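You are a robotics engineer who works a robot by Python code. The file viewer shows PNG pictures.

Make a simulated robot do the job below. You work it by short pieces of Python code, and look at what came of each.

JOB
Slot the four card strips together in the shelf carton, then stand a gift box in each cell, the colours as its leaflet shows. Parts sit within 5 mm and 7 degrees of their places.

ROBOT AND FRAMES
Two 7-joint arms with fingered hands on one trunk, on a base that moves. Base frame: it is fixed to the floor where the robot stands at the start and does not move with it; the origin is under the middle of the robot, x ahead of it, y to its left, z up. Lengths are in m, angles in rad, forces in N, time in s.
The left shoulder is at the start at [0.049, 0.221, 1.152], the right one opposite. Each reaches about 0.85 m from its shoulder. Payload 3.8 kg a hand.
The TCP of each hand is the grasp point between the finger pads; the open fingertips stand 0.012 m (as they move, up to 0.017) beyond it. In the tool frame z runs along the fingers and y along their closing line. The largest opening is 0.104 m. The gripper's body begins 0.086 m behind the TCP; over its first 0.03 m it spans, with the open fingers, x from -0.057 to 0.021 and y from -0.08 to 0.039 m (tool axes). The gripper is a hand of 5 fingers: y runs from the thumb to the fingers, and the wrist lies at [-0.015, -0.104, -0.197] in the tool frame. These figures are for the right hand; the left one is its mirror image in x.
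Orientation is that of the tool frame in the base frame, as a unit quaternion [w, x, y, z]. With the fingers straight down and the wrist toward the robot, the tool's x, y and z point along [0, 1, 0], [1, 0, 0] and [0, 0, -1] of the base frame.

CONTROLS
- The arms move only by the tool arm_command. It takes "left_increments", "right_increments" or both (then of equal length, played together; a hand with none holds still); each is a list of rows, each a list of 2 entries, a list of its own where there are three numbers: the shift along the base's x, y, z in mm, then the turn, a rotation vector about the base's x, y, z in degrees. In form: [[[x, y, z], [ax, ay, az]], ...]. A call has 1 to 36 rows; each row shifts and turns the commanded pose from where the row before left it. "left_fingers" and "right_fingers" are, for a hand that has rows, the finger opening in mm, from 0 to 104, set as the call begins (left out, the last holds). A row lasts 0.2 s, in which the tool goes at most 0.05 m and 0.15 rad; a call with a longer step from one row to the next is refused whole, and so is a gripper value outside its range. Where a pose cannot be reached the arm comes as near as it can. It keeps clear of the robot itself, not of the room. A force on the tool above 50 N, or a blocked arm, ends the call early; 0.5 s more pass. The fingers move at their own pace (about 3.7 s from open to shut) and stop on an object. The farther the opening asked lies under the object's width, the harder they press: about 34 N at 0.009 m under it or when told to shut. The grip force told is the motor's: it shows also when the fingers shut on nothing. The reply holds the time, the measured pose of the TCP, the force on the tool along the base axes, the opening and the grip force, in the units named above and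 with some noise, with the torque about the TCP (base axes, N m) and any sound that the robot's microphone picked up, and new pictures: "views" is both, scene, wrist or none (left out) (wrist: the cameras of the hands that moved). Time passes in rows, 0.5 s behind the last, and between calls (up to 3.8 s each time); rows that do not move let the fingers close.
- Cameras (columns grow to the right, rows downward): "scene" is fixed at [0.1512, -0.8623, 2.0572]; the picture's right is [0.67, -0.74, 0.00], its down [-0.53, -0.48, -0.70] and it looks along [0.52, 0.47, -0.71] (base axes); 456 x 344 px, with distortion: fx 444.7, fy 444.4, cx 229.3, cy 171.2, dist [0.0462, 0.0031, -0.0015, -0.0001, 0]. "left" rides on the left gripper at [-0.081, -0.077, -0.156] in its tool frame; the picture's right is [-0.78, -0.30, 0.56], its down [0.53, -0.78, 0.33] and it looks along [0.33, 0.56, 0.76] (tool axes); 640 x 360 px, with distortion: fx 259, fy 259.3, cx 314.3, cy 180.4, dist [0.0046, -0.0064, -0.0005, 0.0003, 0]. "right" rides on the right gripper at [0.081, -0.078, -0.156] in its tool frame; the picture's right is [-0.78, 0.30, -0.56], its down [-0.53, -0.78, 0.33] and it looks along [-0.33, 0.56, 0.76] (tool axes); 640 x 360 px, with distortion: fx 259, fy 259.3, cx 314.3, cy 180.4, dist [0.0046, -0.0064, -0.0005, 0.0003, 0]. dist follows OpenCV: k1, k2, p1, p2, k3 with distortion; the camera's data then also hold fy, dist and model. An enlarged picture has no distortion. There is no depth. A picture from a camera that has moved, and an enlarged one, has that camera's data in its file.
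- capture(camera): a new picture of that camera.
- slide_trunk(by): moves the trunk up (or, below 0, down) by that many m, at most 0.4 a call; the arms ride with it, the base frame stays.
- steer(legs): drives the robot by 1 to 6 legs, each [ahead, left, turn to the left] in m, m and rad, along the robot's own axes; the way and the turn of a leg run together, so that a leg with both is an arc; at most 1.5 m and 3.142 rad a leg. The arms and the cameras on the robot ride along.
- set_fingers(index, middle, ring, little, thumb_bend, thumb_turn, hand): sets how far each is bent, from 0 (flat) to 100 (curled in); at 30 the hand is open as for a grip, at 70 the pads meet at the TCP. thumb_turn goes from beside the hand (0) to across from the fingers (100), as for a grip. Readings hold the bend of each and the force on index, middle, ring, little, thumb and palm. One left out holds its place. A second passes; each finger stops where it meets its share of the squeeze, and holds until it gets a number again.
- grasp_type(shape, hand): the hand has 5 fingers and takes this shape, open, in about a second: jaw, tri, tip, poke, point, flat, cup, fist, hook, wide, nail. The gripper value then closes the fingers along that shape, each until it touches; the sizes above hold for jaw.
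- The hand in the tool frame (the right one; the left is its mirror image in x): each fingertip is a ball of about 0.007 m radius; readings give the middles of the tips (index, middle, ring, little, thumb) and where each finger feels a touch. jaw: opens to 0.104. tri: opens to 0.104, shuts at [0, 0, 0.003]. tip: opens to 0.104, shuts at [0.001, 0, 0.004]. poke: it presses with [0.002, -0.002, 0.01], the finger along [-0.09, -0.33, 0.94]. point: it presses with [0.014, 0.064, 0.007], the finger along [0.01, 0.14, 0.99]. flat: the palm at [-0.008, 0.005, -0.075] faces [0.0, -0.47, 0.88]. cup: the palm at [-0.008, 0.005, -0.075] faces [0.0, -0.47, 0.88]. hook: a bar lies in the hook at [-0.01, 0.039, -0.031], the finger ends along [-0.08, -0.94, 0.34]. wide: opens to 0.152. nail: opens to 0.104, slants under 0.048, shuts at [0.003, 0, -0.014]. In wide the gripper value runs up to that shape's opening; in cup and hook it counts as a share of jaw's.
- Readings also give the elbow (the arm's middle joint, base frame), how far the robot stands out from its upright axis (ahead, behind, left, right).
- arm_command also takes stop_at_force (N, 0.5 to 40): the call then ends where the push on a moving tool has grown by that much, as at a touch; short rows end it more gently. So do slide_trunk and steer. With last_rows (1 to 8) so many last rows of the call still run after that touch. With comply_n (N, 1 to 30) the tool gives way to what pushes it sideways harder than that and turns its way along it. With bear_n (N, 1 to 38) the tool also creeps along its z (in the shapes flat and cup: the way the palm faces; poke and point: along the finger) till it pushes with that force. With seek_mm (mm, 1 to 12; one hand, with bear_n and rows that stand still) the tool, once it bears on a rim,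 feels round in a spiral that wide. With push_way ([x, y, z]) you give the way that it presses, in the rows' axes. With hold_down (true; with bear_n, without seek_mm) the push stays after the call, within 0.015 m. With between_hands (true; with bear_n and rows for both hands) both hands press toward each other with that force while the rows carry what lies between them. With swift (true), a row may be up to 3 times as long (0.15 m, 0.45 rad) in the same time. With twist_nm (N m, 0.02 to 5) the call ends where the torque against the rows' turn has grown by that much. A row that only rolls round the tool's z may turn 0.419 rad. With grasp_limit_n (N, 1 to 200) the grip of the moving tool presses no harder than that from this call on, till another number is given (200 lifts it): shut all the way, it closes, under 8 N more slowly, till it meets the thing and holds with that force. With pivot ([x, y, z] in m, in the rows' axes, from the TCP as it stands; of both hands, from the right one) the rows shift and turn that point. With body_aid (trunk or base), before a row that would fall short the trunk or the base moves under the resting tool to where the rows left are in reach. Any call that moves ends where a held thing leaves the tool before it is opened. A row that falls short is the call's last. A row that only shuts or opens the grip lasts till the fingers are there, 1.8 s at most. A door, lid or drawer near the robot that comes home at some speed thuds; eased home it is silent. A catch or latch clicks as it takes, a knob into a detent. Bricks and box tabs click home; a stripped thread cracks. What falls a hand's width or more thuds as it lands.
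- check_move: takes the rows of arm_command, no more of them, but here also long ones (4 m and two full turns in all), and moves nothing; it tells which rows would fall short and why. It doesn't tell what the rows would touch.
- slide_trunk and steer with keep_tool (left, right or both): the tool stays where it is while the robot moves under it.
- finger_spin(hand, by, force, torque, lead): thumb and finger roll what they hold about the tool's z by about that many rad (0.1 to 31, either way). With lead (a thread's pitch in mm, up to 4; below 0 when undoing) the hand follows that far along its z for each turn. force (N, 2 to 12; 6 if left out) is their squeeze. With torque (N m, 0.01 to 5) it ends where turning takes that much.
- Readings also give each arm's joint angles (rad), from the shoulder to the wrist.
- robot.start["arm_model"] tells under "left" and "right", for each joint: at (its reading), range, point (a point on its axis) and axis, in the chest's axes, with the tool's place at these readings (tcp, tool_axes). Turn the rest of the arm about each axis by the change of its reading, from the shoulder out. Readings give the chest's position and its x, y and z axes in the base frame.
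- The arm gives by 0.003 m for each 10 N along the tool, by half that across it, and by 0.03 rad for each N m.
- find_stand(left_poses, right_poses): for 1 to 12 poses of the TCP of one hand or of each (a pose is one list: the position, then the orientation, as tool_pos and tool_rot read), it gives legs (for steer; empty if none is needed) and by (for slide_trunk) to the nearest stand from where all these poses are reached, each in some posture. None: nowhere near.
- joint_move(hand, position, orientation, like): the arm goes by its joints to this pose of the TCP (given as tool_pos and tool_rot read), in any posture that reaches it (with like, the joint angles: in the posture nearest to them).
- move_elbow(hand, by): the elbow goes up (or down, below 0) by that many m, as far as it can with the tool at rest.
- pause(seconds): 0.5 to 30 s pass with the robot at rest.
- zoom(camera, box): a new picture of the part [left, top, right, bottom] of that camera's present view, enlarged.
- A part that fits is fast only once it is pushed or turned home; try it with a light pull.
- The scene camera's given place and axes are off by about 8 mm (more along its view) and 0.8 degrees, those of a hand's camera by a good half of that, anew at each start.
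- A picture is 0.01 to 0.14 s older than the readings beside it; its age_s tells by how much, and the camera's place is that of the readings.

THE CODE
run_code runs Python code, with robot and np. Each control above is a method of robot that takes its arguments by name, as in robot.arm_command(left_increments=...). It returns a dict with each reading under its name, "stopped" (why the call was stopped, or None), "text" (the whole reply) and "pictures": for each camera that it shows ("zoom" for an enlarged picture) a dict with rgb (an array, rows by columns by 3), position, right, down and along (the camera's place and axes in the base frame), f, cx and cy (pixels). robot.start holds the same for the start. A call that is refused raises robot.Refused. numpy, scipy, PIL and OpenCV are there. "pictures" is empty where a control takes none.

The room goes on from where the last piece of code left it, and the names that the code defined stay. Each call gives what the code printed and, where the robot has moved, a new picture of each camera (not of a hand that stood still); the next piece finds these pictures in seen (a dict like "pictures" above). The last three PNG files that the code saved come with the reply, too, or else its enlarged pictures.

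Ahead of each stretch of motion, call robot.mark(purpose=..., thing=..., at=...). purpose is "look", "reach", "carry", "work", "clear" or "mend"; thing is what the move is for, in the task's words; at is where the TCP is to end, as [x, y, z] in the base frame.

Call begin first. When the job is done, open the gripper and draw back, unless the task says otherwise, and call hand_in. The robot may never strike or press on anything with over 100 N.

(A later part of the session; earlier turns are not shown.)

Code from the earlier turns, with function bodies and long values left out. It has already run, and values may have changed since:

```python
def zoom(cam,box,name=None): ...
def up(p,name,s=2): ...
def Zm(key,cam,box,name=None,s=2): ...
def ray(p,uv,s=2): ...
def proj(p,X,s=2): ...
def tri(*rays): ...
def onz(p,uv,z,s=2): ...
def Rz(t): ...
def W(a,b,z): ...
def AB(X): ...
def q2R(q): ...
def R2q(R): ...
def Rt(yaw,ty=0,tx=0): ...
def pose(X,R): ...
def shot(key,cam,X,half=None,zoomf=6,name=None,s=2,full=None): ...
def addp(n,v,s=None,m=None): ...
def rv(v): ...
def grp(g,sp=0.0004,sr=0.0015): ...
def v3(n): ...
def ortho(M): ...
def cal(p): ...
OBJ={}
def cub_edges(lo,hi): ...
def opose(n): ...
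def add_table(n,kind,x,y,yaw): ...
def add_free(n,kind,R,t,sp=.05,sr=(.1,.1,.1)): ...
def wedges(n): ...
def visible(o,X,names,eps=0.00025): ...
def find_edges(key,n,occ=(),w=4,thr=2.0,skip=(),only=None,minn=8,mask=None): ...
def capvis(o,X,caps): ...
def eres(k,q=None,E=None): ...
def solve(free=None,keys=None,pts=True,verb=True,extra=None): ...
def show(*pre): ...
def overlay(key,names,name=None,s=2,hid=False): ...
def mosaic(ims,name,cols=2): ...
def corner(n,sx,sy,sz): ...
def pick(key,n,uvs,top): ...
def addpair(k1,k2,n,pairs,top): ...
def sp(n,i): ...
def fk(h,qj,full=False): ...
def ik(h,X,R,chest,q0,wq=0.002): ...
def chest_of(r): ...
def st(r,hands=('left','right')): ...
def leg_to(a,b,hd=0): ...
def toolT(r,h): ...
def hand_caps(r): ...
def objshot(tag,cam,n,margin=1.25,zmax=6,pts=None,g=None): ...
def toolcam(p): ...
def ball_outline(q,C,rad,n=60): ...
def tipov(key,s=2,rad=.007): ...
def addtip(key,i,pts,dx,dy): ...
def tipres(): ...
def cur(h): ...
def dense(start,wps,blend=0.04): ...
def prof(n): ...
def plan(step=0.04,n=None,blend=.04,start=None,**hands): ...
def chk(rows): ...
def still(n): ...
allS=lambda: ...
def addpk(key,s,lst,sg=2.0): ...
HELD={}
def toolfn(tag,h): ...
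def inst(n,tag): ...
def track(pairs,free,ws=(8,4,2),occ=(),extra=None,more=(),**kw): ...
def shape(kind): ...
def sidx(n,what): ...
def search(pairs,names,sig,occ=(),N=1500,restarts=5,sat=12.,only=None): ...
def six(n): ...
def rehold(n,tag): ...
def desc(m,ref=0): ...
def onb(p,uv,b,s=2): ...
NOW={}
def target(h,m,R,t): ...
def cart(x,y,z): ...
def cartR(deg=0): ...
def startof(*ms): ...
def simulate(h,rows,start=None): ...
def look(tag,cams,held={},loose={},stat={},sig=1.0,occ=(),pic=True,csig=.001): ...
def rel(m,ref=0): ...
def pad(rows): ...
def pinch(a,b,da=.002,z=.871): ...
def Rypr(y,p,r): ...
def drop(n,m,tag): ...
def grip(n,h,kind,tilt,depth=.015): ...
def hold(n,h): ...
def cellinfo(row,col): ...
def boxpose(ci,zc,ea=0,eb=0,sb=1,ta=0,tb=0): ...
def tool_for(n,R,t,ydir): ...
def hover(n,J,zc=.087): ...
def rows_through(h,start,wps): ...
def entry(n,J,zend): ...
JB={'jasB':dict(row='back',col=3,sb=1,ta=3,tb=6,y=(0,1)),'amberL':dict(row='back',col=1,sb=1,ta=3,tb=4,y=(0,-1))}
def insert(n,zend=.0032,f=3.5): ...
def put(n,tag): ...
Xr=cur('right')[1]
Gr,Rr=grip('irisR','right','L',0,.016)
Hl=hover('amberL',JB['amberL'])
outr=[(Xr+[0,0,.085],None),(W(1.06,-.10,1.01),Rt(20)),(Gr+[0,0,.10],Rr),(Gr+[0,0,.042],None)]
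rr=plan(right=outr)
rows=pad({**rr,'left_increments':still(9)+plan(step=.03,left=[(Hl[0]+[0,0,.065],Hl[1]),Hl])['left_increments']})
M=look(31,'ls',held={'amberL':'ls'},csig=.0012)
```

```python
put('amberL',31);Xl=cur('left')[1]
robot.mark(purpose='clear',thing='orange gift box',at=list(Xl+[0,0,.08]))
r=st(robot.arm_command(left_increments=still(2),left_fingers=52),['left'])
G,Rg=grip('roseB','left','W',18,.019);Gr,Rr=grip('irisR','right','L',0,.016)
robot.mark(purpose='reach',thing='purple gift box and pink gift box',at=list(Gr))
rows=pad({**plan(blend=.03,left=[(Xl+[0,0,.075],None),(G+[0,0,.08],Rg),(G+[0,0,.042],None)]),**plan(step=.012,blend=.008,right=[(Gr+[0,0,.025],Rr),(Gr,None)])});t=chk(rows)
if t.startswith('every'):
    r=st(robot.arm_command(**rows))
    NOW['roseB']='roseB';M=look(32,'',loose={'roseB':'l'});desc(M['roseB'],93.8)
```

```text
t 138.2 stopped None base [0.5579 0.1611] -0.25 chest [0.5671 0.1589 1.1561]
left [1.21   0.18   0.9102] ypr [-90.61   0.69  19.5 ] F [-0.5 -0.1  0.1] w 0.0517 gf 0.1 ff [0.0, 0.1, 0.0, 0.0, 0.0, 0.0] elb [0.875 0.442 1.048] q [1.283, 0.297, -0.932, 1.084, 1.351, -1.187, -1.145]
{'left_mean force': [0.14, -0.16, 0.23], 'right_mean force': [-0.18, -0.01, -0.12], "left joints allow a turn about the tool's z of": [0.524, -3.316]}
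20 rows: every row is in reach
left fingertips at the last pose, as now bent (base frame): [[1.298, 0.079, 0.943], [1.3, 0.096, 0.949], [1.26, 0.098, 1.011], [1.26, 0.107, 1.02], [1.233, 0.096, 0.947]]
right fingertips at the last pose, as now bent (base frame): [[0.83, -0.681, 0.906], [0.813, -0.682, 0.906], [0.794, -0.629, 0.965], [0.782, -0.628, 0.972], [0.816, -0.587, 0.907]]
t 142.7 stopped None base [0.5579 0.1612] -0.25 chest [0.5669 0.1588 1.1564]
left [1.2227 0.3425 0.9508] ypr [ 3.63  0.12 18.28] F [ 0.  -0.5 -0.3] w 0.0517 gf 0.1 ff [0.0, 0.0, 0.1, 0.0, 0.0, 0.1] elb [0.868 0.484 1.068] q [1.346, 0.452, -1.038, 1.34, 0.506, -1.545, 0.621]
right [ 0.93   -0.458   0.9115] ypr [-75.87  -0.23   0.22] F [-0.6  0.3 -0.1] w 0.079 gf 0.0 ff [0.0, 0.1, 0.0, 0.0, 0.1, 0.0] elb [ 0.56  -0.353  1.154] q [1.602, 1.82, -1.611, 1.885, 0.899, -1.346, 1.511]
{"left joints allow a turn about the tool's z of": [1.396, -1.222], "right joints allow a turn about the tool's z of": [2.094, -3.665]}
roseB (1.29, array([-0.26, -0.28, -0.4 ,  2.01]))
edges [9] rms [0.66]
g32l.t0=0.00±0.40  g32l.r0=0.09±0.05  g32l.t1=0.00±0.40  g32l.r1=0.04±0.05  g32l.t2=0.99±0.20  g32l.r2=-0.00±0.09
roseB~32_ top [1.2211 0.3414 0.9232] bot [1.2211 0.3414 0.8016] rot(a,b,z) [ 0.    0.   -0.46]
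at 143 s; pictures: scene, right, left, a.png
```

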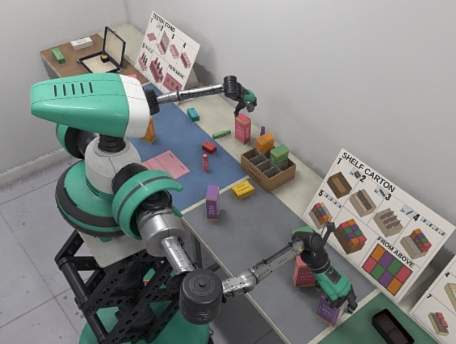

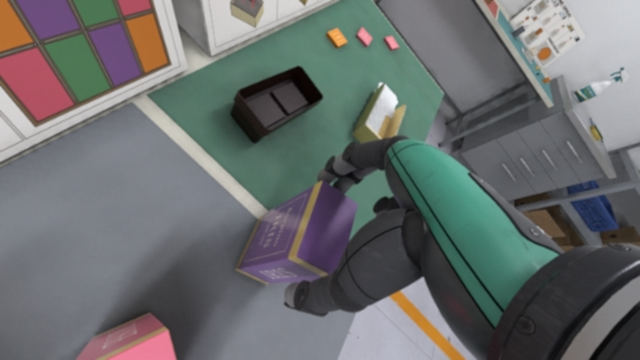

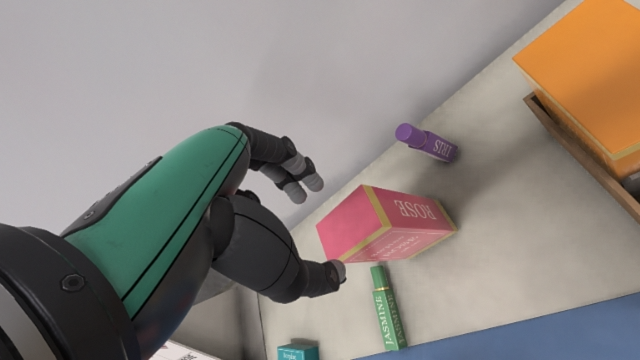

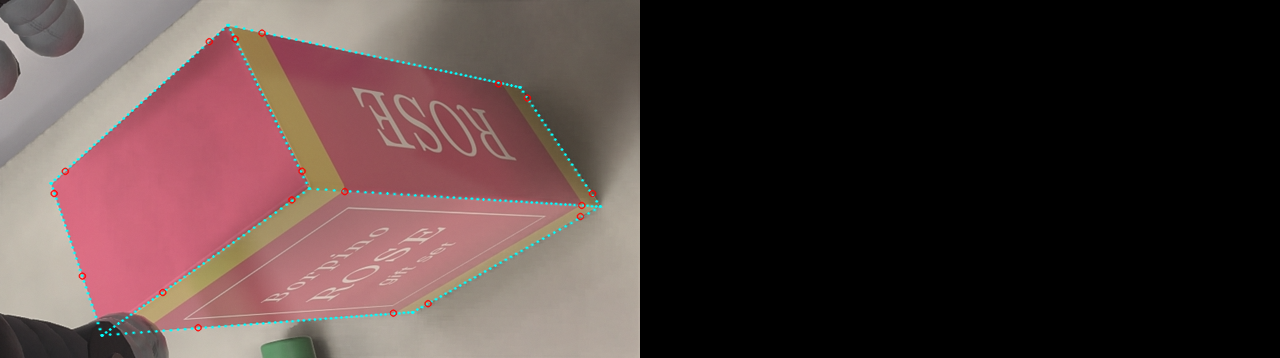

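```python
G,Rg=grip('roseB','left','W',18,.019)
rows=plan(step=.014,blend=.008,left=[(G+[0,0,.025],Rg),(G,None)]);rows['right_increments']=still(len(rows['left_increments']))
r=st(robot.arm_command(**rows,right_fingers=45,grasp_limit_n=14))
assert max(r['left_finger forces'])<1
r=st(robot.arm_command(left_increments=still(2),left_fingers=20,grasp_limit_n=14));print(r['right_fingertips'])
assert r['left_grasp_force']>10 and r['right_grasp_force']>10
hold('roseB','left');hold('irisR','right')
JB['irisR']=dict(row='back',col=2,sb=1,ta=3,tb=0,y=(1,0));JB['roseB']=dict(row='front',col=1,sb=1,ta=3,tb=4,y=(0,-1))
Hr=hover('irisR',JB['irisR'],.135);Xr=cur('right')[1];Xl=cur('left')[1]
robot.mark(purpose='carry',thing='purple gift box',at=list(Hr[0]-[0,0,.135]))
rl=plan(step=.033,blend=.04,left=[(Xl+[0,0,.12],None),(W(1.15,.37,1.04),Rt(-90,18))]);rr=plan(blend=.05,right=[(Xr+[0,0,.165],None),(Hr[0]+W(-.02,-.04,.025),Hr[1]),Hr])
rows=pad({**rl,**rr});t=chk(rows)
if t.startswith('every'):
    r=st(robot.arm_command(**rows))
    M=look(33,'rl',held={'irisR':'rl','roseB':'l'},loose={'sl':'rl','s1':'rl','s2':'rl'},sig=1.3);rel(M['irisR']);rel(M['sl']);rel(M['s1'],-90);rel(M['s2'],-90)
```

```text
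t 144.0 stopped None base [0.5579 0.1612] -0.25 chest [0.5661 0.1592 1.1575]
left [1.2226 0.3396 0.906 ] ypr [ 3.77 -0.09 17.94] F [ 0.6 -0.2 -0.1] w 0.0517 gf 0.0 ff [0.0, 0.0, 0.0, 0.0, 0.1, 0.0] elb [0.862 0.486 1.051] q [1.286, 0.457, -1.08, 1.33, 0.476, -1.466, 0.674]
right [ 0.93   -0.4579  0.9113] ypr [-75.87  -0.23   0.22] F [-0.   0.5 -0.2] w 0.0551 gf 14.8 ff [6.7, 7.0, 0.1, 0.0, 13.6, 0.0] elb [ 0.562 -0.353  1.157] q [1.602, 1.82, -1.613, 1.883, 0.897, -1.344, 1.513]
{'right_touch': [[0.0098, 0.0309, 0.0037], [-0.008, 0.0297, 0.0043], None, None, [-0.0004, -0.0311, 0.0025]], "left joints allow a turn about the tool's z of": [1.396, -1.222], "right joints allow a turn about the tool's z of": [2.094, -3.665]}
t 145.5 stopped None base [0.5579 0.1611] -0.25 chest [0.5663 0.1591 1.1575]
left [1.2228 0.3395 0.906 ] ypr [ 3.77 -0.09 17.94] F [-0.3 -0.2  0.2] w 0.0306 gf 13.7 ff [6.3, 6.8, 0.0, 0.0, 13.1, 0.1] elb [0.862 0.486 1.051] q [1.286, 0.457, -1.08, 1.33, 0.476, -1.466, 0.674]
right [ 0.9302 -0.4579  0.9112] ypr [-75.87  -0.23   0.22] F [-0.2  0.1  0.2] w 0.0551 gf 14.3 ff [6.7, 6.9, 0.1, 0.0, 13.6, 0.0] elb [ 0.562 -0.353  1.157] q [1.6, 1.82, -1.613, 1.883, 0.897, -1.344, 1.513]
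{'left_mean force': [0.09, -0.14, -0.1], 'left_touch': [[-0.0092, 0.0176, 0.0038], [0.008, 0.017, 0.0046], None, None, [-0.0007, -0.0192, 0.0029]], 'right_mean force': [-0.02, 0.09, -0.31], 'right_touch': [[0.009, 0.0296, 0.0049], [-0.0083, 0.0302, 0.0041], None, None, [-0.0002, -0.0308, 0.0029]], "left joints allow a turn about the tool's z of": [1.396, -1.222]}
[[0.0084, 0.0342, 0.0041], [-0.008, 0.0343, 0.0046], [-0.0245, -0.0048, -0.066], [-0.0372, -0.0042, -0.07], [0.0, -0.0361, 0.0028]]
24 rows: every row is in reach
left fingertips at the last pose, as now bent (base frame): [[1.19, 0.114, 1.034], [1.206, 0.111, 1.04], [1.207, 0.141, 1.107], [1.216, 0.139, 1.115], [1.207, 0.158, 1.038]]
right fingertips at the last pose, as now bent (base frame): [[1.253, -0.102, 1.041], [1.249, -0.119, 1.041], [1.212, -0.128, 1.113], [1.209, -0.139, 1.117], [1.183, -0.096, 1.045]]
t 150.8 stopped None base [0.5579 0.1611] -0.25 chest [0.5663 0.1594 1.1579]
left [1.1505 0.3708 1.0404] ypr [-90.22   0.08  17.69] F [-0.4  0.2 -0.4] w 0.0306 gf 14.3 ff [6.1, 7.1, 0.0, 0.0, 13.3, 0.0] elb [0.823 0.569 1.089] q [1.325, 0.761, -0.723, 1.395, 1.627, -1.522, -1.161]
right [1.2132 0.142  1.0445] ypr [-0.52  2.6  -0.11] F [-0.4 -0.3 -0.4] w 0.0547 gf 14.7 ff [6.8, 7.0, 0.0, 0.0, 13.8, 0.0] elb [ 0.898 -0.105  1.182] q [1.78, 0.241, -1.393, 1.133, 1.086, -1.401, 0.894]
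{'left_touch': [[-0.0093, 0.0172, 0.0033], [0.0089, 0.0165, 0.0034], None, None, [0.0001, -0.019, 0.0027]], 'right_touch': [[0.0079, 0.03, 0.0036], [-0.0087, 0.0302, 0.0046], None, None, [0.0, -0.0309, 0.0027]], "left joints allow a turn about the tool's z of": [1.92, -3.84], "right joints allow a turn about the tool's z of": [0.873, -1.222]}
r (1.37, array([-0.02,  0.74,  0.43,  0.12, -1.42,  0.04,  0.05, -0.34,  0.23]))
edges [13] rms [0.6]
l (1.5, array([ 0.76, -0.7 ,  0.3 , -1.02, -2.94, -0.11]))
edges [11] rms [0.62]
sl (1.46, array([-0.51, -0.96,  2.85, -1.12,  0.42, -0.07]))
s1 (1.97, array([-0.12, -0.88,  1.08, -0.75,  0.55, -0.03]))
s2 (1.83, array([-1.32,  0.78,  1.55, -0.71, -0.14, -0.12]))
irisR (1.25, array([ 0.09, -0.67, -0.47, -0.32,  0.17, -0.52]))
roseB (1.24, array([-1.5 , -0.55,  2.18,  0.66,  0.33,  0.4 ]))
edges [13, 10, 14, 12, 4, 3, 4, 2, 9, 8, 8] rms [0.64, 0.5, 0.25, 0.11, 0.34, 0.34, 0.32, 0.17, 0.67, 0.65, 0.73]
g33l.t0=0.59±0.31  g33l.r0=-0.02±0.04  g33l.t1=-0.58±0.32  g33l.r1=-0.24±0.05  g33l.t2=0.06±0.29  g33l.r2=-0.01±0.05
g33r.t0=-0.45±0.30  g33r.r0=0.04±0.05  g33r.t1=0.60±0.32  g33r.r1=-0.10±0.05  g33r.t2=0.30±0.18  g33r.r2=0.10±0.06
carton [1.1763 0.1207 0.8016] 0.15
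irisR@33 in carton mm: top [ 37.8  19.9 256. ] bot [ 32.6  20.4 134.5] rot(a,b,z) [ 0.23  2.46 -1.12]
sl~33_ in carton mm: top [ 1.1 -0.8 73. ] bot [ 0.3 -0.8  3.1] rot(a,b,z) [-0.02  0.64 -0.34]
s1~33_ in carton mm: top [ 0.7 41.3 73. ] bot [ 0.7 41.5  3.1] rot(a,b,z) [ 0.09  0.02 -0.61]
s2~33_ in carton mm: top [ 0.2 -0.6 73. ] bot [ 0.2 -0.4  3.1] rot(a,b,z) [ 0.14  0.02 -1.19]
at 151 s; pictures: scene, right, left, a.png
```

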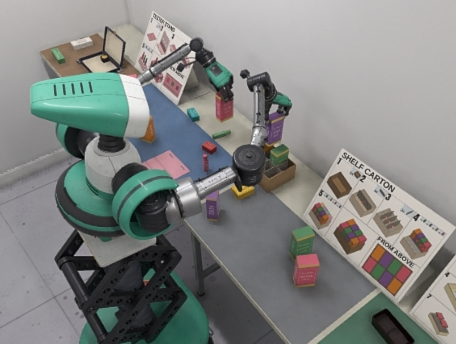

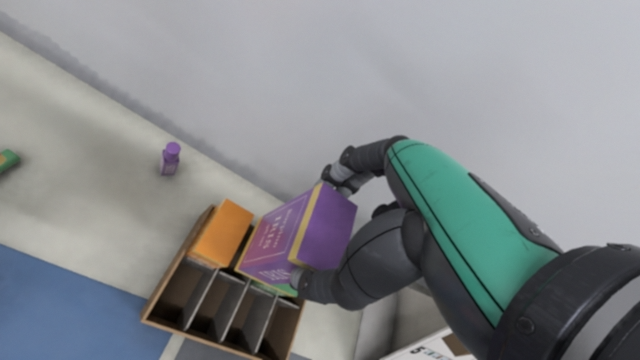

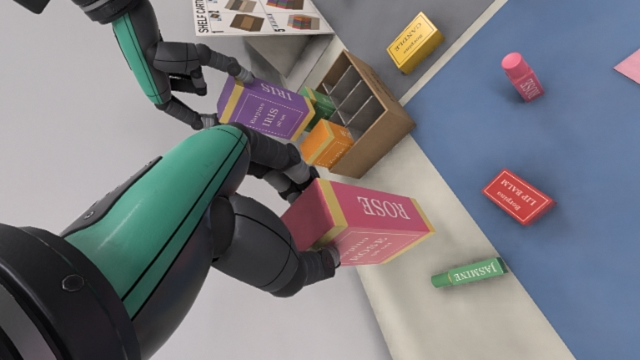

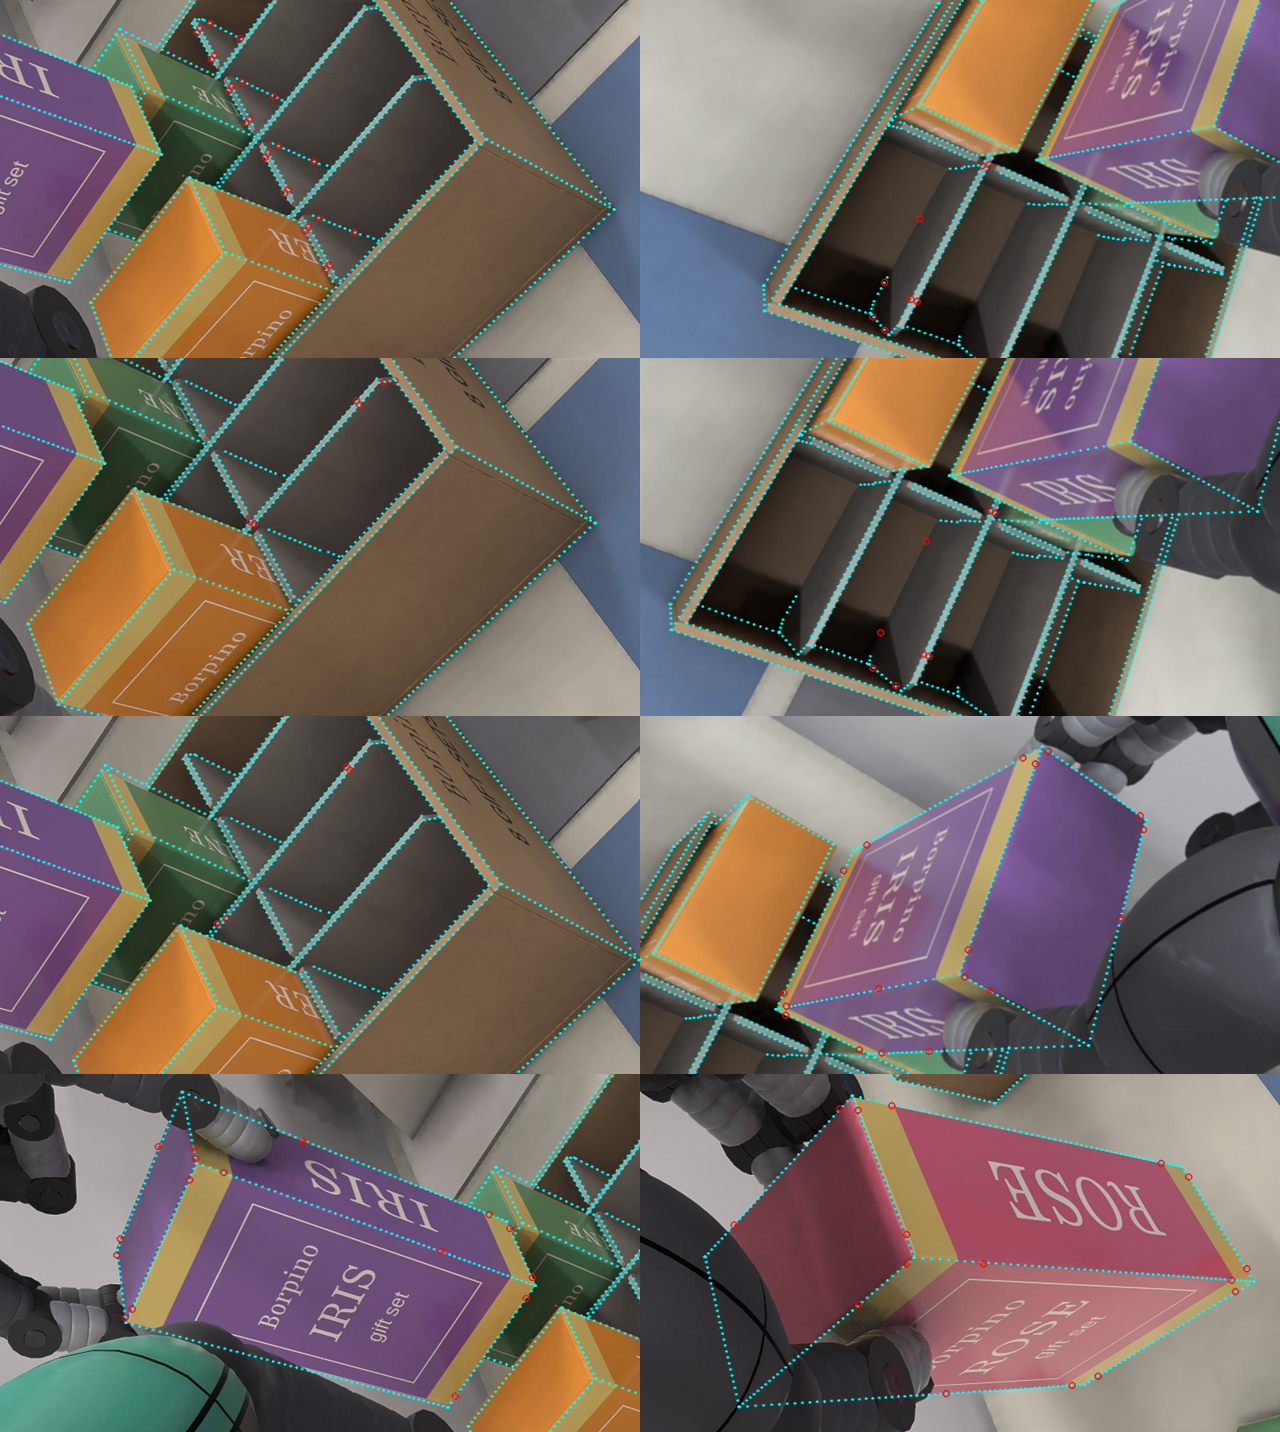

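```python
def down_to_hover(n,zc=.083):
    h=HELD[n];return st(robot.arm_command(**plan(step=.015,start=startof(M[n]),**{h:[hover(n,JB[n],zc)]})),[h])
def off(n,zc):
    X,R=hover(n,JB[n],zc);Rh,Xh=OBJ[M[n]]['T']();return np.linalg.norm(X-Xh)
r=down_to_hover('irisR')
M=look(34,'rl',held={'irisR':'rl'},pic=False);rel(M['irisR']);e=off('irisR',.083);print(e)
if e<.003:
    r=insert('irisR',zend=.0028)
    M=look(35,'rl',held={'irisR':'rl'},csig=.0012);rel(M['irisR'])
```

```text
t 152.1 stopped None base [0.5579 0.1611] -0.25 chest [0.5664 0.1595 1.1579]
right [1.2161 0.1419 0.9961] ypr [-0.04  3.08 -0.15] F [ 0.2 -0.4 -0.9] w 0.0547 gf 13.8 ff [6.8, 7.0, 0.0, 0.0, 13.9, 0.0] elb [ 0.896 -0.107  1.155] q [1.7, 0.253, -1.414, 1.152, 1.038, -1.342, 0.913]
{'left_touch': [[-0.0094, 0.0169, 0.004], [0.0092, 0.0173, 0.0041], None, None, [-0.0002, -0.0185, 0.0035]], 'right_touch': [[0.008, 0.0302, 0.0043], [-0.0091, 0.0293, 0.0037], None, None, [0.0008, -0.0304, 0.0029]], "right joints allow a turn about the tool's z of": [0.873, -1.222]}
r (1.5, array([ 0.14,  0.15, -0.57, -0.14,  0.36, -0.04,  0.18, -0.27,  0.14]))
edges [10] rms [0.38]
l (1.45, array([-0.55,  1.02,  0.64, -1.09, -1.13, -0.32]))
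edges [10] rms [0.56]
irisR (1.49, array([-0.32, -0.11,  0.31,  0.12, -0.06,  0.13]))
edges [11, 10, 7, 7] rms [0.53, 0.55, 0.55, 0.5]
g34l.t0=-0.04±0.33  g34l.r0=-0.06±0.04  g34l.t1=-0.02±0.33  g34l.r1=-0.10±0.06  g34l.t2=0.20±0.31  g34l.r2=-0.03±0.06
g34r.t0=-0.07±0.32  g34r.r0=0.03±0.05  g34r.t1=0.05±0.32  g34r.r1=-0.11±0.06  g34r.t2=-0.48±0.17  g34r.r2=0.01±0.07
carton [1.177  0.1207 0.8016] 0.15
irisR@34 in carton mm: top [ 40.3  19.  207.2] bot [33.9 18.8 85.7] rot(a,b,z) [-0.08  3.05 -0.83]
0.0020100085971577245
{'a': 33.32, 'b': 19.89, 'yaw': -0.62, 'ca': 2.4, 'cb': 3.51, 's': 1000.0}
t 157.2 stopped None base [0.5579 0.1611] -0.25 chest [0.5665 0.1592 1.1571]
right [1.2103 0.1419 0.9134] ypr [ 0.05  0.47 -0.21] F [-0.4  0.2 -0.4] w 0.0544 gf 14.1 ff [6.9, 6.5, 0.1, 0.0, 13.4, 0.0] elb [ 0.892 -0.122  1.118] q [1.581, 0.307, -1.503, 1.264, 0.901, -1.213, 1.054]
{'left_touch': [[-0.0087, 0.0181, 0.0038], [0.0088, 0.017, 0.0043], None, None, [-0.0002, -0.018, 0.0033]], 'right_touch': [[0.0089, 0.0286, 0.0039], [-0.0077, 0.0296, 0.0044], None, None, [0.0014, -0.0317, 0.0032]], "right joints allow a turn about the tool's z of": [1.047, -1.396]}
r (1.36, array([ 0.09,  0.43,  1.68, -1.14, -0.8 , -0.1 ,  0.39, -0.59, -0.02]))
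edges [10] rms [0.48]
l (1.44, array([-0.48, -0.4 ,  0.35, -1.26, -2.03, -0.12]))
edges [11] rms [0.58]
irisR (1.21, array([-1.66, -1.13, -0.43,  1.58, -0.32, -0.54]))
edges [10, 11, 5, 6] rms [0.48, 0.59, 0.76, 0.43]
g35l.t0=-0.18±0.34  g35l.r0=-0.09±0.04  g35l.t1=-0.30±0.33  g35l.r1=-0.22±0.06  g35l.t2=0.10±0.32  g35l.r2=-0.06±0.06
g35r.t0=0.14±0.33  g35r.r0=-0.15±0.06  g35r.t1=0.39±0.32  g35r.r1=-0.04±0.07  g35r.t2=1.72±0.18  g35r.r2=0.01±0.07
carton [1.1774 0.12   0.8016] 0.13
irisR@35 in carton mm: top [ 32.   19.7 125.2] bot [31.2 17.3  3.7] rot(a,b,z) [-1.12  0.34 -1.37]
at 157 s; pictures: scene, right, a.png
```

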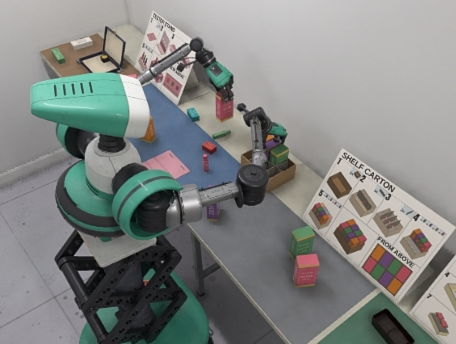

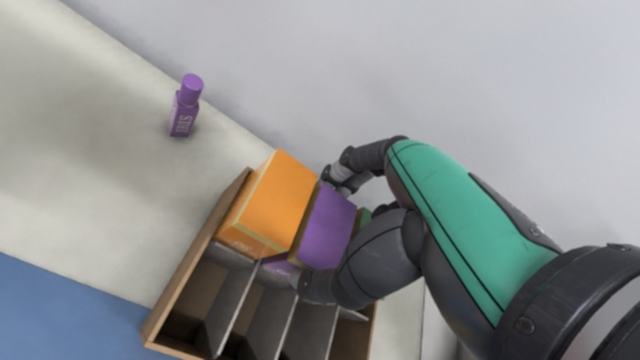

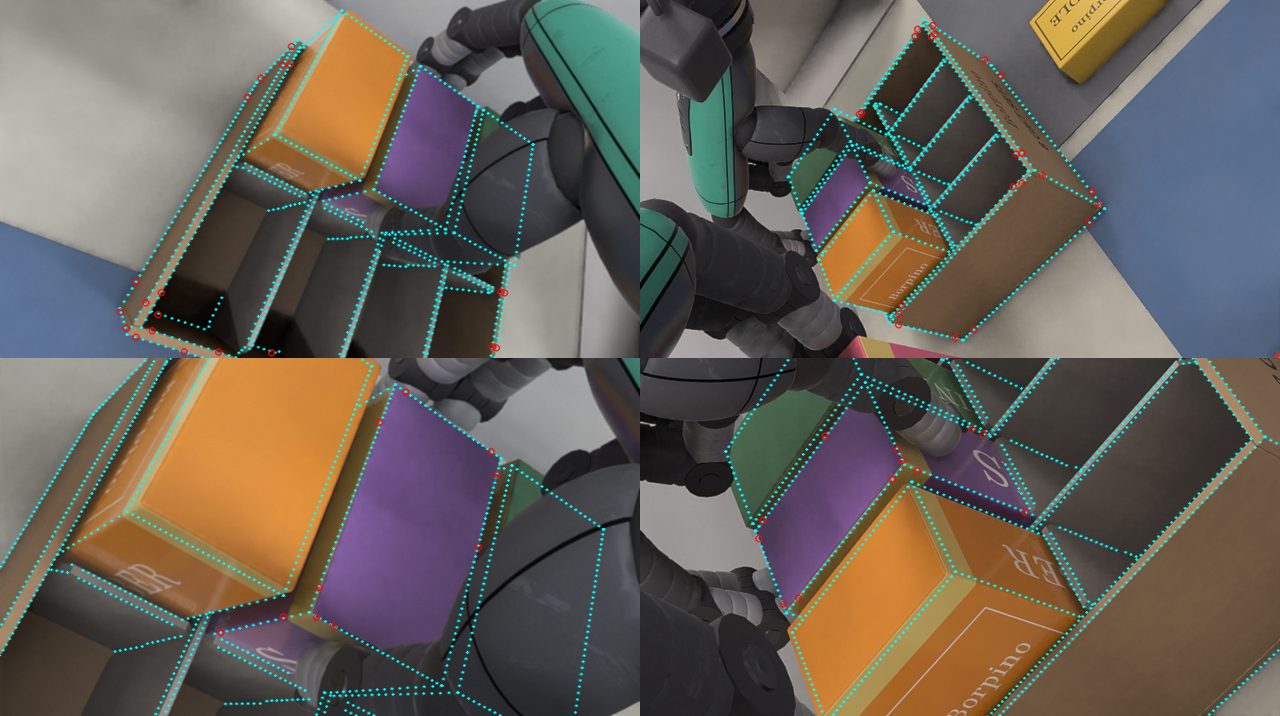

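```python
put('irisR',35);Xr=cur('right')[1]
robot.mark(purpose='clear',thing='purple gift box',at=list(Xr+[0,0,.08]))
r=st(robot.arm_command(right_increments=still(2),right_fingers=79),['right'])
Gr,Rr=grip('roseR','right','L',0,.016)
robot.mark(purpose='reach',thing='pink gift box',at=list(Gr))
outr=[(Xr+[0,0,.085],None),(Gr+[0,0,.09],Rr),(Gr+[0,0,.042],None)]
t=chk(plan(n=36,right=outr+[(Gr,None),(Gr+[0,0,.16],None),(W(1.21,.05,1.06),Rt(0)),(W(1.21,.057,.91),None)]))
if t.startswith('every'):
    r=st(robot.arm_command(**plan(right=outr)),['right']);NOW['roseR']='roseR'
    M=look(36,'ls',loose={'roseR':'r','sl':'ls','s3':'ls'});desc(M['roseR'],-30.5);rel(M['sl']);rel(M['s3'],-90)
```

```text
t 158.9 stopped None base [0.5579 0.1611] -0.25 chest [0.5665 0.1593 1.1571]
right [1.21   0.1419 0.914 ] ypr [ 0.05  0.47 -0.21] F [ 0.1 -0.2 -0.2] w 0.0802 gf 0.1 ff [0.0, 0.1, 0.0, 0.0, 0.1, 0.1] elb [ 0.892 -0.122  1.118] q [1.581, 0.307, -1.503, 1.26, 0.901, -1.211, 1.052]
{'left_mean force': [-0.09, -0.09, -0.62], 'left_touch': [[-0.008, 0.0172, 0.0044], [0.0096, 0.0171, 0.004], None, None, [-0.0001, -0.0186, 0.0033]], 'right_mean force': [-0.09, 0.07, 0.03], "right joints allow a turn about the tool's z of": [1.047, -1.396]}
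36 rows: every row is in reach
right fingertips at the last pose, as now bent (base frame): [[1.243, -0.186, 0.906], [1.24, -0.203, 0.906], [1.183, -0.208, 0.965], [1.181, -0.219, 0.972], [1.15, -0.176, 0.906]]
t 163.4 stopped None base [0.5579 0.1611] -0.25 chest [0.5668 0.1593 1.1568]
right [ 0.9526 -0.3268  0.9523] ypr [-30.34  -0.22  -0.35] F [0.1 0.  0. ] w 0.0801 gf 0.0 ff [0.0, 0.0, 0.0, 0.0, 0.1, 0.1] elb [ 0.533 -0.346  1.163] q [1.602, 1.932, -1.496, 2.204, 1.075, -1.107, 0.935]
{'left_touch': [[-0.0089, 0.016, 0.0031], [0.0083, 0.0163, 0.0047], None, None, [0.0001, -0.0197, 0.0036]], "right joints allow a turn about the tool's z of": [1.396, -3.665]}
l (1.55, array([-0.27, -0.38,  0.08, -0.98, -2.42,  0.05,  0.4 ,  0.11,  0.08]))
edges [11] rms [0.53]
roseR (1.13, array([-1.5 , -0.81, -0.21, -0.72]))
sl (1.14, array([ 0.72, -1.08, -0.29,  0.07, -0.45,  0.3 ]))
s3 (1.69, array([ 0.08,  0.84,  4.17, -1.2 ,  0.61, -0.54]))
edges [11, 13, 9, 8, 14, 2, 3] rms [0.54, 0.31, 0.56, 0.09, 0.43, 0.29, 0.4]
g36l.t0=-0.09±0.32  g36l.r0=-0.03±0.04  g36l.t1=0.42±0.29  g36l.r1=-0.24±0.05  g36l.t2=0.19±0.33  g36l.r2=-0.10±0.05
g36r.t0=0.00±0.40  g36r.r0=0.06±0.06  g36r.t1=0.00±0.40  g36r.r1=0.06±0.04  g36r.t2=-0.41±0.20  g36r.r2=0.00±0.09
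carton [1.1768 0.1211 0.8016] 0.01
roseR~36_ top [ 0.9526 -0.3274  0.9232] bot [ 0.9526 -0.3274  0.8016] rot(a,b,z) [ 0.    0.   -0.06]
sl~36_ in carton mm: top [ 0.8 -3.9 73. ] bot [ 1.3 -3.9  3.1] rot(a,b,z) [-0.02 -0.39 -0.14]
s3~36_ in carton mm: top [  0.4 -42.8  73.4] bot [  0.3 -42.5   3.5] rot(a,b,z) [ 0.24  0.05 -0.56]
at 163 s; pictures: scene, right, a.png
```

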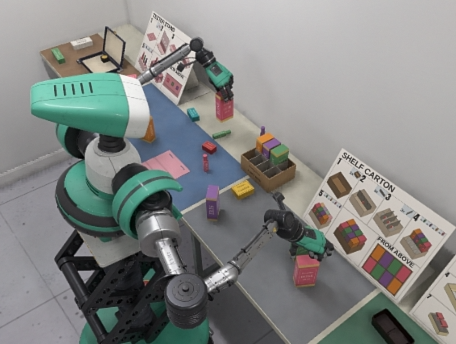

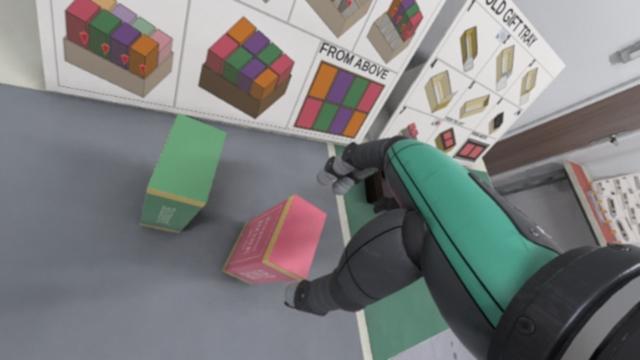

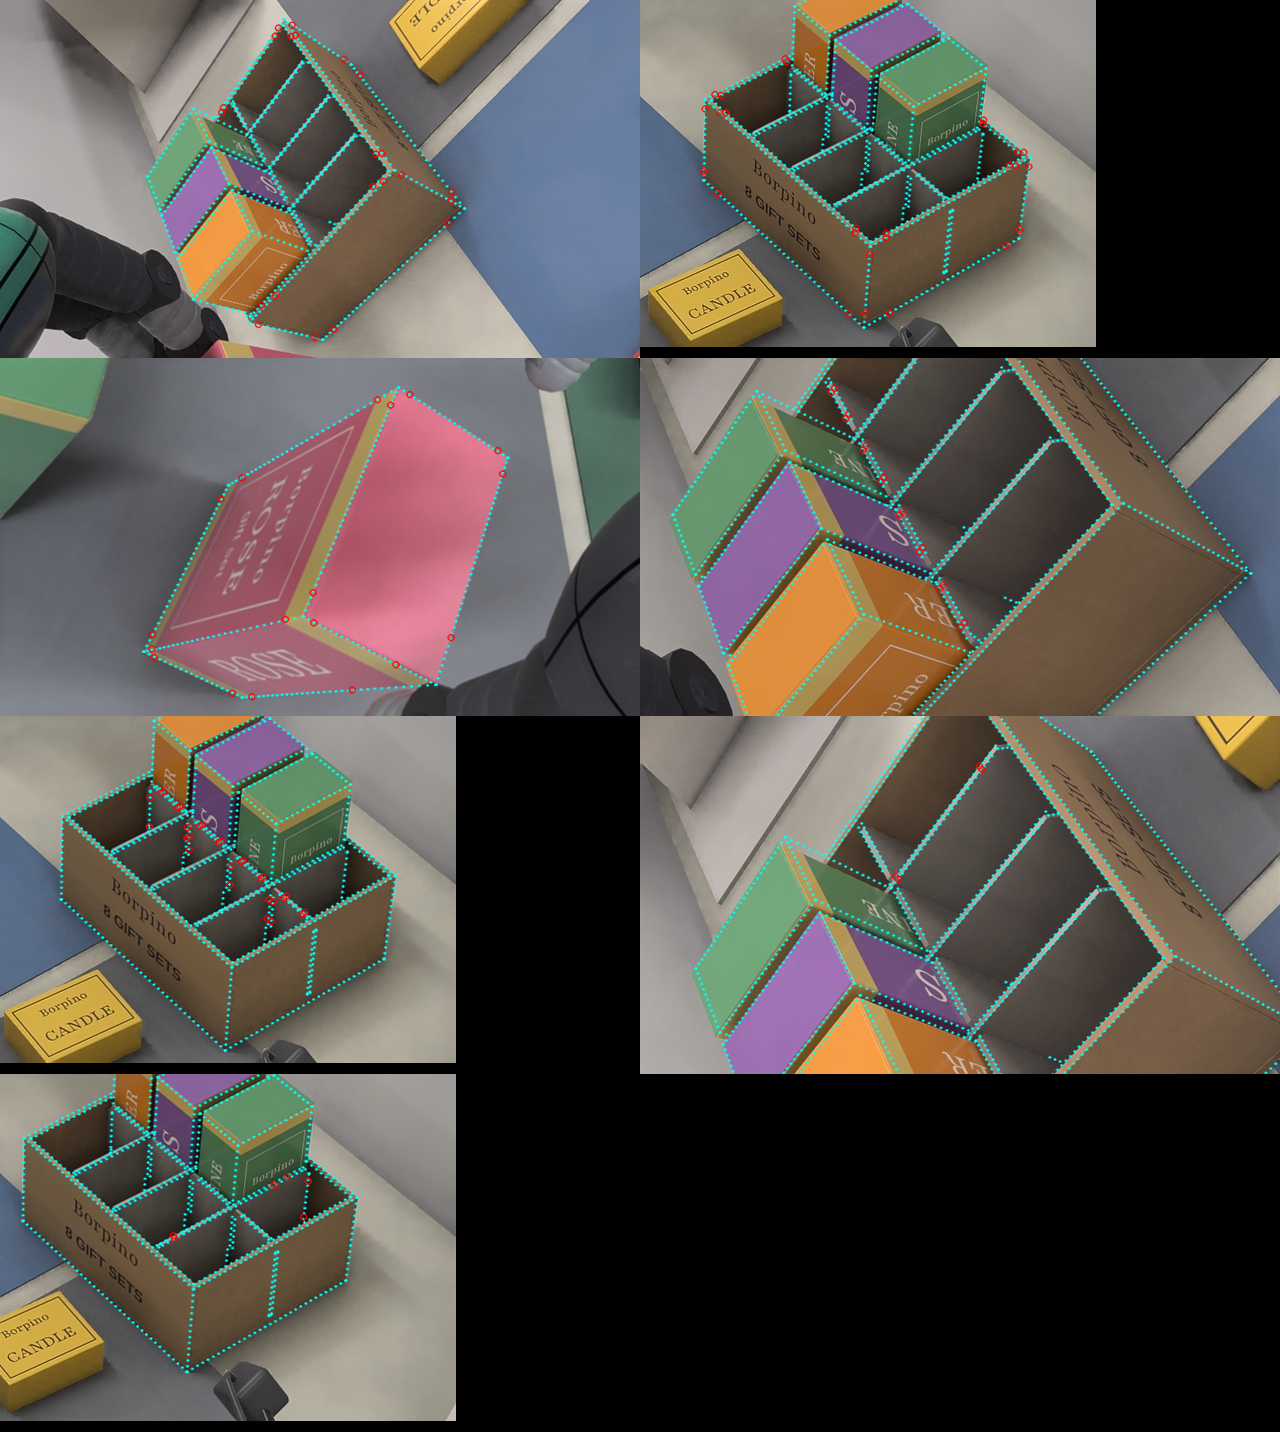

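```python
NOW['sl']='sl~33_'
GR={'sl':(.0010,-.3),'s1':(.0415,-.6),'s2':(-.0006,-1.15),'s3':(-.0426,-.45)}
s=open('box.py').read().replace("R,t=opose(NOW[n]);return (t-tc)@Rc,Rc.T@R[:,1]","o,y=GR[n];Q=Rz(np.radians(y));return (np.array([o,0,0]),Q[:,1]) if n=='sl' else (np.array([0,o,0]),Q[:,0])");open('box.py','w').write(s);exec(s)
def take(n,h,kind,tilt,depth):
    G,Rg=grip(n,h,kind,tilt,depth)
    r=st(robot.arm_command(**plan(step=.014,blend=.008,**{h:[(G+[0,0,.022],Rg),(G,None)]})),[h]);assert max(r[h+'_finger forces'])<1
    r=st(robot.arm_command(**{h+'_increments':still(2),h+'_fingers':45 if kind=='L' else 20},grasp_limit_n=14),[h]);assert r[h+'_grasp_force']>10 and min(r[h+'_finger forces'][:2])>3
    hold(n,h)
take('roseR','right','L',0,.016)
JB['roseR']=dict(row='back',col=4,sb=-1,ta=3,tb=4,y=(1,0))
Hr=hover('roseR',JB['roseR'],.087);Xr=cur('right')[1]
robot.mark(purpose='carry',thing='pink gift box',at=list(Hr[0]-[0,0,.087]))
rows=plan(blend=.04,right=[(Xr+[0,0,.16],None),(Hr[0]+W(0,-.012,.06),Hr[1]),Hr]);t=chk(rows)
if t.startswith('every'):
    r=st(robot.arm_command(**rows),['right'])
    M=look(37,'rl',held={'roseR':'rl'},loose={'sl':'rl','s3':'rl'},sig=1.2);rel(M['roseR']);rel(M['sl']);rel(M['s3'],-90)
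```

```text
t 164.4 stopped None base [0.5579 0.1612] -0.25 chest [0.5669 0.1592 1.1568]
right [ 0.9551 -0.3275  0.9103] ypr [-30.49  -0.15   0.06] F [-0.1 -0.   0.6] w 0.0801 gf 0.1 ff [0.1, 0.0, 0.0, 0.1, 0.0, 0.1] elb [ 0.537 -0.349  1.165] q [1.543, 1.918, -1.578, 2.189, 0.979, -0.993, 1.012]
{'left_touch': [[-0.0085, 0.0162, 0.003], [0.0093, 0.0156, 0.0039], None, None, [0.0, -0.0201, 0.0031]], "right joints allow a turn about the tool's z of": [2.094, -3.665]}
t 165.9 stopped None base [0.5579 0.1611] -0.25 chest [0.5669 0.1592 1.1568]
right [ 0.9548 -0.3274  0.9104] ypr [-30.49  -0.15   0.06] F [-0.2 -0.5  0.7] w 0.0555 gf 13.3 ff [6.6, 6.9, 0.1, 0.1, 13.5, 0.0] elb [ 0.537 -0.349  1.165] q [1.543, 1.918, -1.578, 2.189, 0.979, -0.993, 1.012]
{'left_mean force': [-0.02, -0.05, -0.46], 'left_touch': [[-0.0087, 0.0163, 0.0027], [0.0093, 0.0168, 0.004], None, None, [0.0005, -0.0198, 0.0034]], 'right_mean force': [0.12, -0.05, -0.04], 'right_touch': [[0.008, 0.0303, 0.0043], [-0.0081, 0.0301, 0.0038], None, None, [-0.0003, -0.0308, 0.0036]], "right joints allow a turn about the tool's z of": [2.094, -3.665]}
20 rows: every row is in reach
right fingertips at the last pose, as now bent (base frame): [[1.237, -0.19, 0.995], [1.234, -0.207, 0.994], [1.192, -0.219, 1.061], [1.189, -0.231, 1.066], [1.166, -0.184, 0.999]]
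t 170.4 stopped None base [0.5579 0.1612] -0.25 chest [0.5674 0.159  1.1578]
right [1.2165 0.0529 1.0004] ypr [-0.18  2.88  4.27] F [-0.2 -0.1 -0.3] w 0.0552 gf 14.4 ff [6.9, 6.7, 0.1, 0.0, 13.6, 0.1] elb [ 0.873 -0.186  1.147] q [1.67, 0.532, -1.374, 1.33, 1.114, -1.274, 0.845]
{'left_touch': [[-0.009, 0.0171, 0.0023], [0.0089, 0.0164, 0.0029], None, None, [-0.0004, -0.0197, 0.0035]], 'right_touch': [[0.0081, 0.03, 0.0038], [-0.008, 0.0297, 0.004], None, None, [-0.0002, -0.0309, 0.0036]], "right joints allow a turn about the tool's z of": [1.222, -1.396]}
r (1.27, array([-0.02,  0.09,  1.64, -1.03, -1.81, -0.16,  0.28, -0.69,  0.02]))
edges [11] rms [0.58]
l (1.45, array([-1.04, -0.02,  0.51, -0.12, -2.82, -0.81]))
edges [11] rms [0.58]
sl (1.28, array([-0.2 , -0.03,  1.73,  0.01, -1.31,  0.12]))
s3 (1.8, array([ 0.63, -0.6 ,  1.28, -0.4 ,  0.6 ,  0.11]))
roseR (1.15, array([ 0.45,  0.84, -0.07, -0.27, -0.42,  0.11]))
edges [11, 11, 10, 12, 4, 2, 8, 6] rms [0.55, 0.62, 0.19, 0.12, 0.28, 0.23, 0.67, 0.51]
g37l.t0=-0.07±0.33  g37l.r0=-0.05±0.04  g37l.t1=-0.07±0.33  g37l.r1=-0.16±0.05  g37l.t2=-0.02±0.32  g37l.r2=-0.07±0.05
g37r.t0=0.09±0.32  g37r.r0=-0.08±0.06  g37r.t1=0.16±0.33  g37r.r1=-0.10±0.06  g37r.t2=1.68±0.15  g37r.r2=0.05±0.06
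carton [1.1769 0.1207 0.8016] 0.07
roseR@37 in carton mm: top [ 40.1 -68.9 210.8] bot [ 34.4 -60.4  89.6] rot(a,b,z) [ 4.    2.68 -0.34]
sl~37_ in carton mm: top [ 0.6 -0.8 73. ] bot [-0.  -0.8  3.1] rot(a,b,z) [ 0.01  0.51 -0.11]
s3~37_ in carton mm: top [ -0.1 -43.   73.1] bot [ -0.1 -43.    3.2] rot(a,b,z) [ 0.04  0.02 -0.43]
at 170 s; pictures: scene, right, a.png
```

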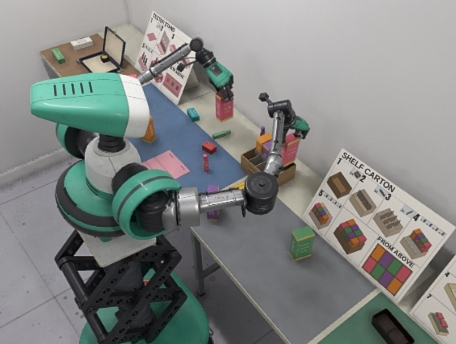

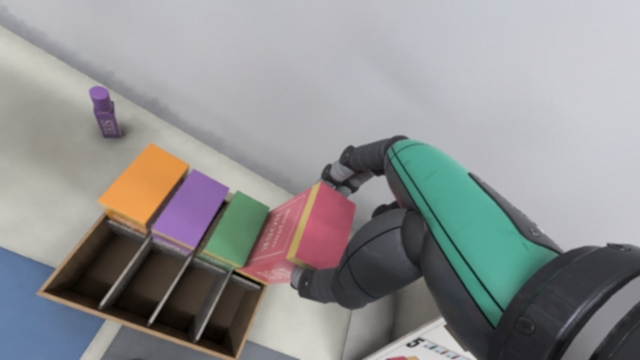

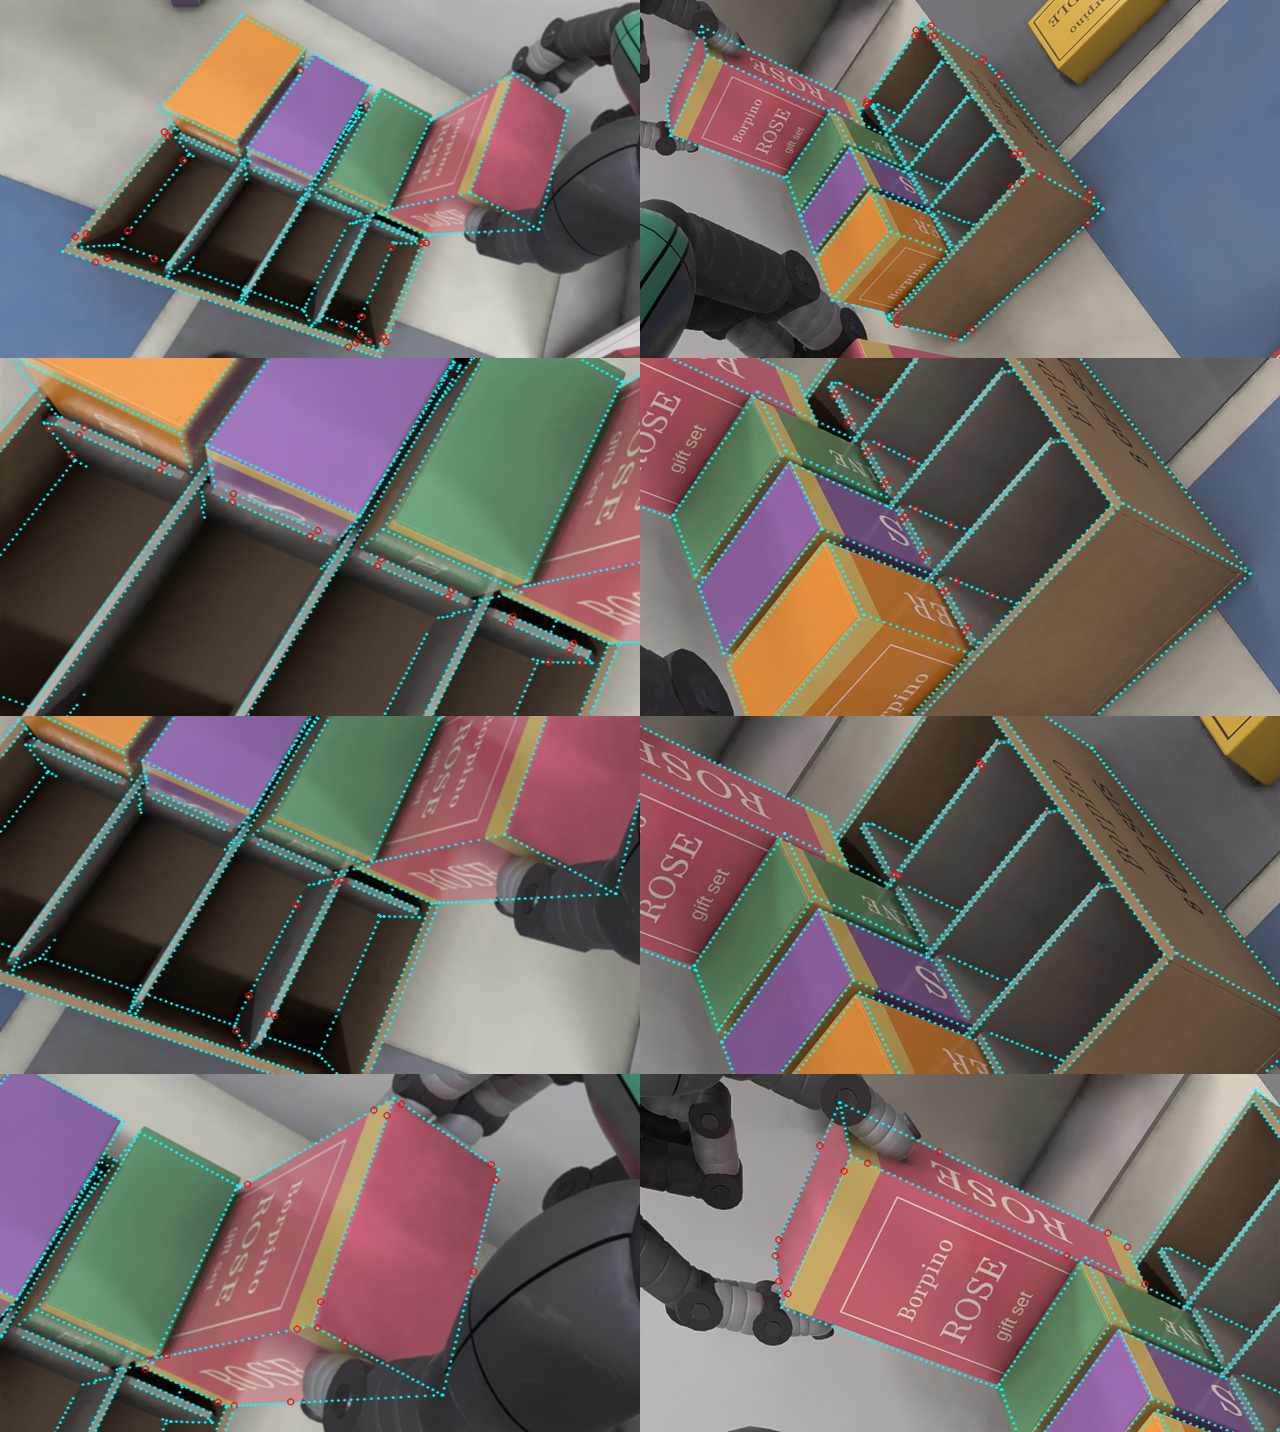

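```python
GR['sl']=(.0008,-.15);GR['s3']=(-.0428,-.45)
r=insert('roseR',zend=.0028)
M=look(38,'lr',held={'roseR':'rl'},csig=.0012);rel(M['roseR'])
```

```text
{'a': 33.4, 'b': -63.45, 'yaw': -0.16, 'ca': 2.24, 'cb': 2.04, 's': 1000.0}
t 176.0 stopped None base [0.5579 0.1611] -0.25 chest [0.5673 0.1584 1.1564]
right [1.2096 0.0568 0.9137] ypr [-0.11  0.21  0.47] F [-0.   0.1  0.7] w 0.0553 gf 14.0 ff [7.0, 7.1, 0.0, 0.0, 13.5, 0.0] elb [ 0.869 -0.188  1.117] q [1.564, 0.546, -1.478, 1.41, 0.935, -1.162, 0.972]
{'left_touch': [[-0.0096, 0.016, 0.003], [0.0093, 0.0162, 0.0041], None, None, [-0.0002, -0.0195, 0.0025]], 'right_touch': [[0.0078, 0.0296, 0.0036], [-0.0079, 0.0299, 0.0038], None, None, [-0.0003, -0.0316, 0.0025]], "right joints allow a turn about the tool's z of": [1.396, -1.571]}
l (1.35, array([-0.05, -0.51,  0.46, -0.92, -2.25,  0.24,  0.79, -0.75,  0.03]))
edges [9] rms [0.51]
r (1.25, array([-0.1 ,  0.31,  1.04, -0.71, -2.98,  0.06]))
edges [10] rms [0.6]
roseR (1.24, array([-1.9 , -0.04,  0.44, -1.25,  0.23, -0.67]))
edges [10, 10, 6, 6] rms [0.61, 0.59, 0.79, 0.62]
g38l.t0=-0.12±0.35  g38l.r0=-0.06±0.04  g38l.t1=-0.04±0.33  g38l.r1=-0.14±0.06  g38l.t2=0.09±0.34  g38l.r2=-0.08±0.06
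g38r.t0=0.14±0.34  g38r.r0=-0.05±0.07  g38r.t1=0.07±0.33  g38r.r1=-0.11±0.07  g38r.t2=0.99±0.14  g38r.r2=0.05±0.07
carton [1.1768 0.1204 0.8016] 0.07
roseR@38 in carton mm: top [ 33.5 -64.9 124.5] bot [ 32.9 -66.3   2.9] rot(a,b,z) [-0.67  0.27 -0.91]
at 176 s; pictures: scene, right, a.png
```

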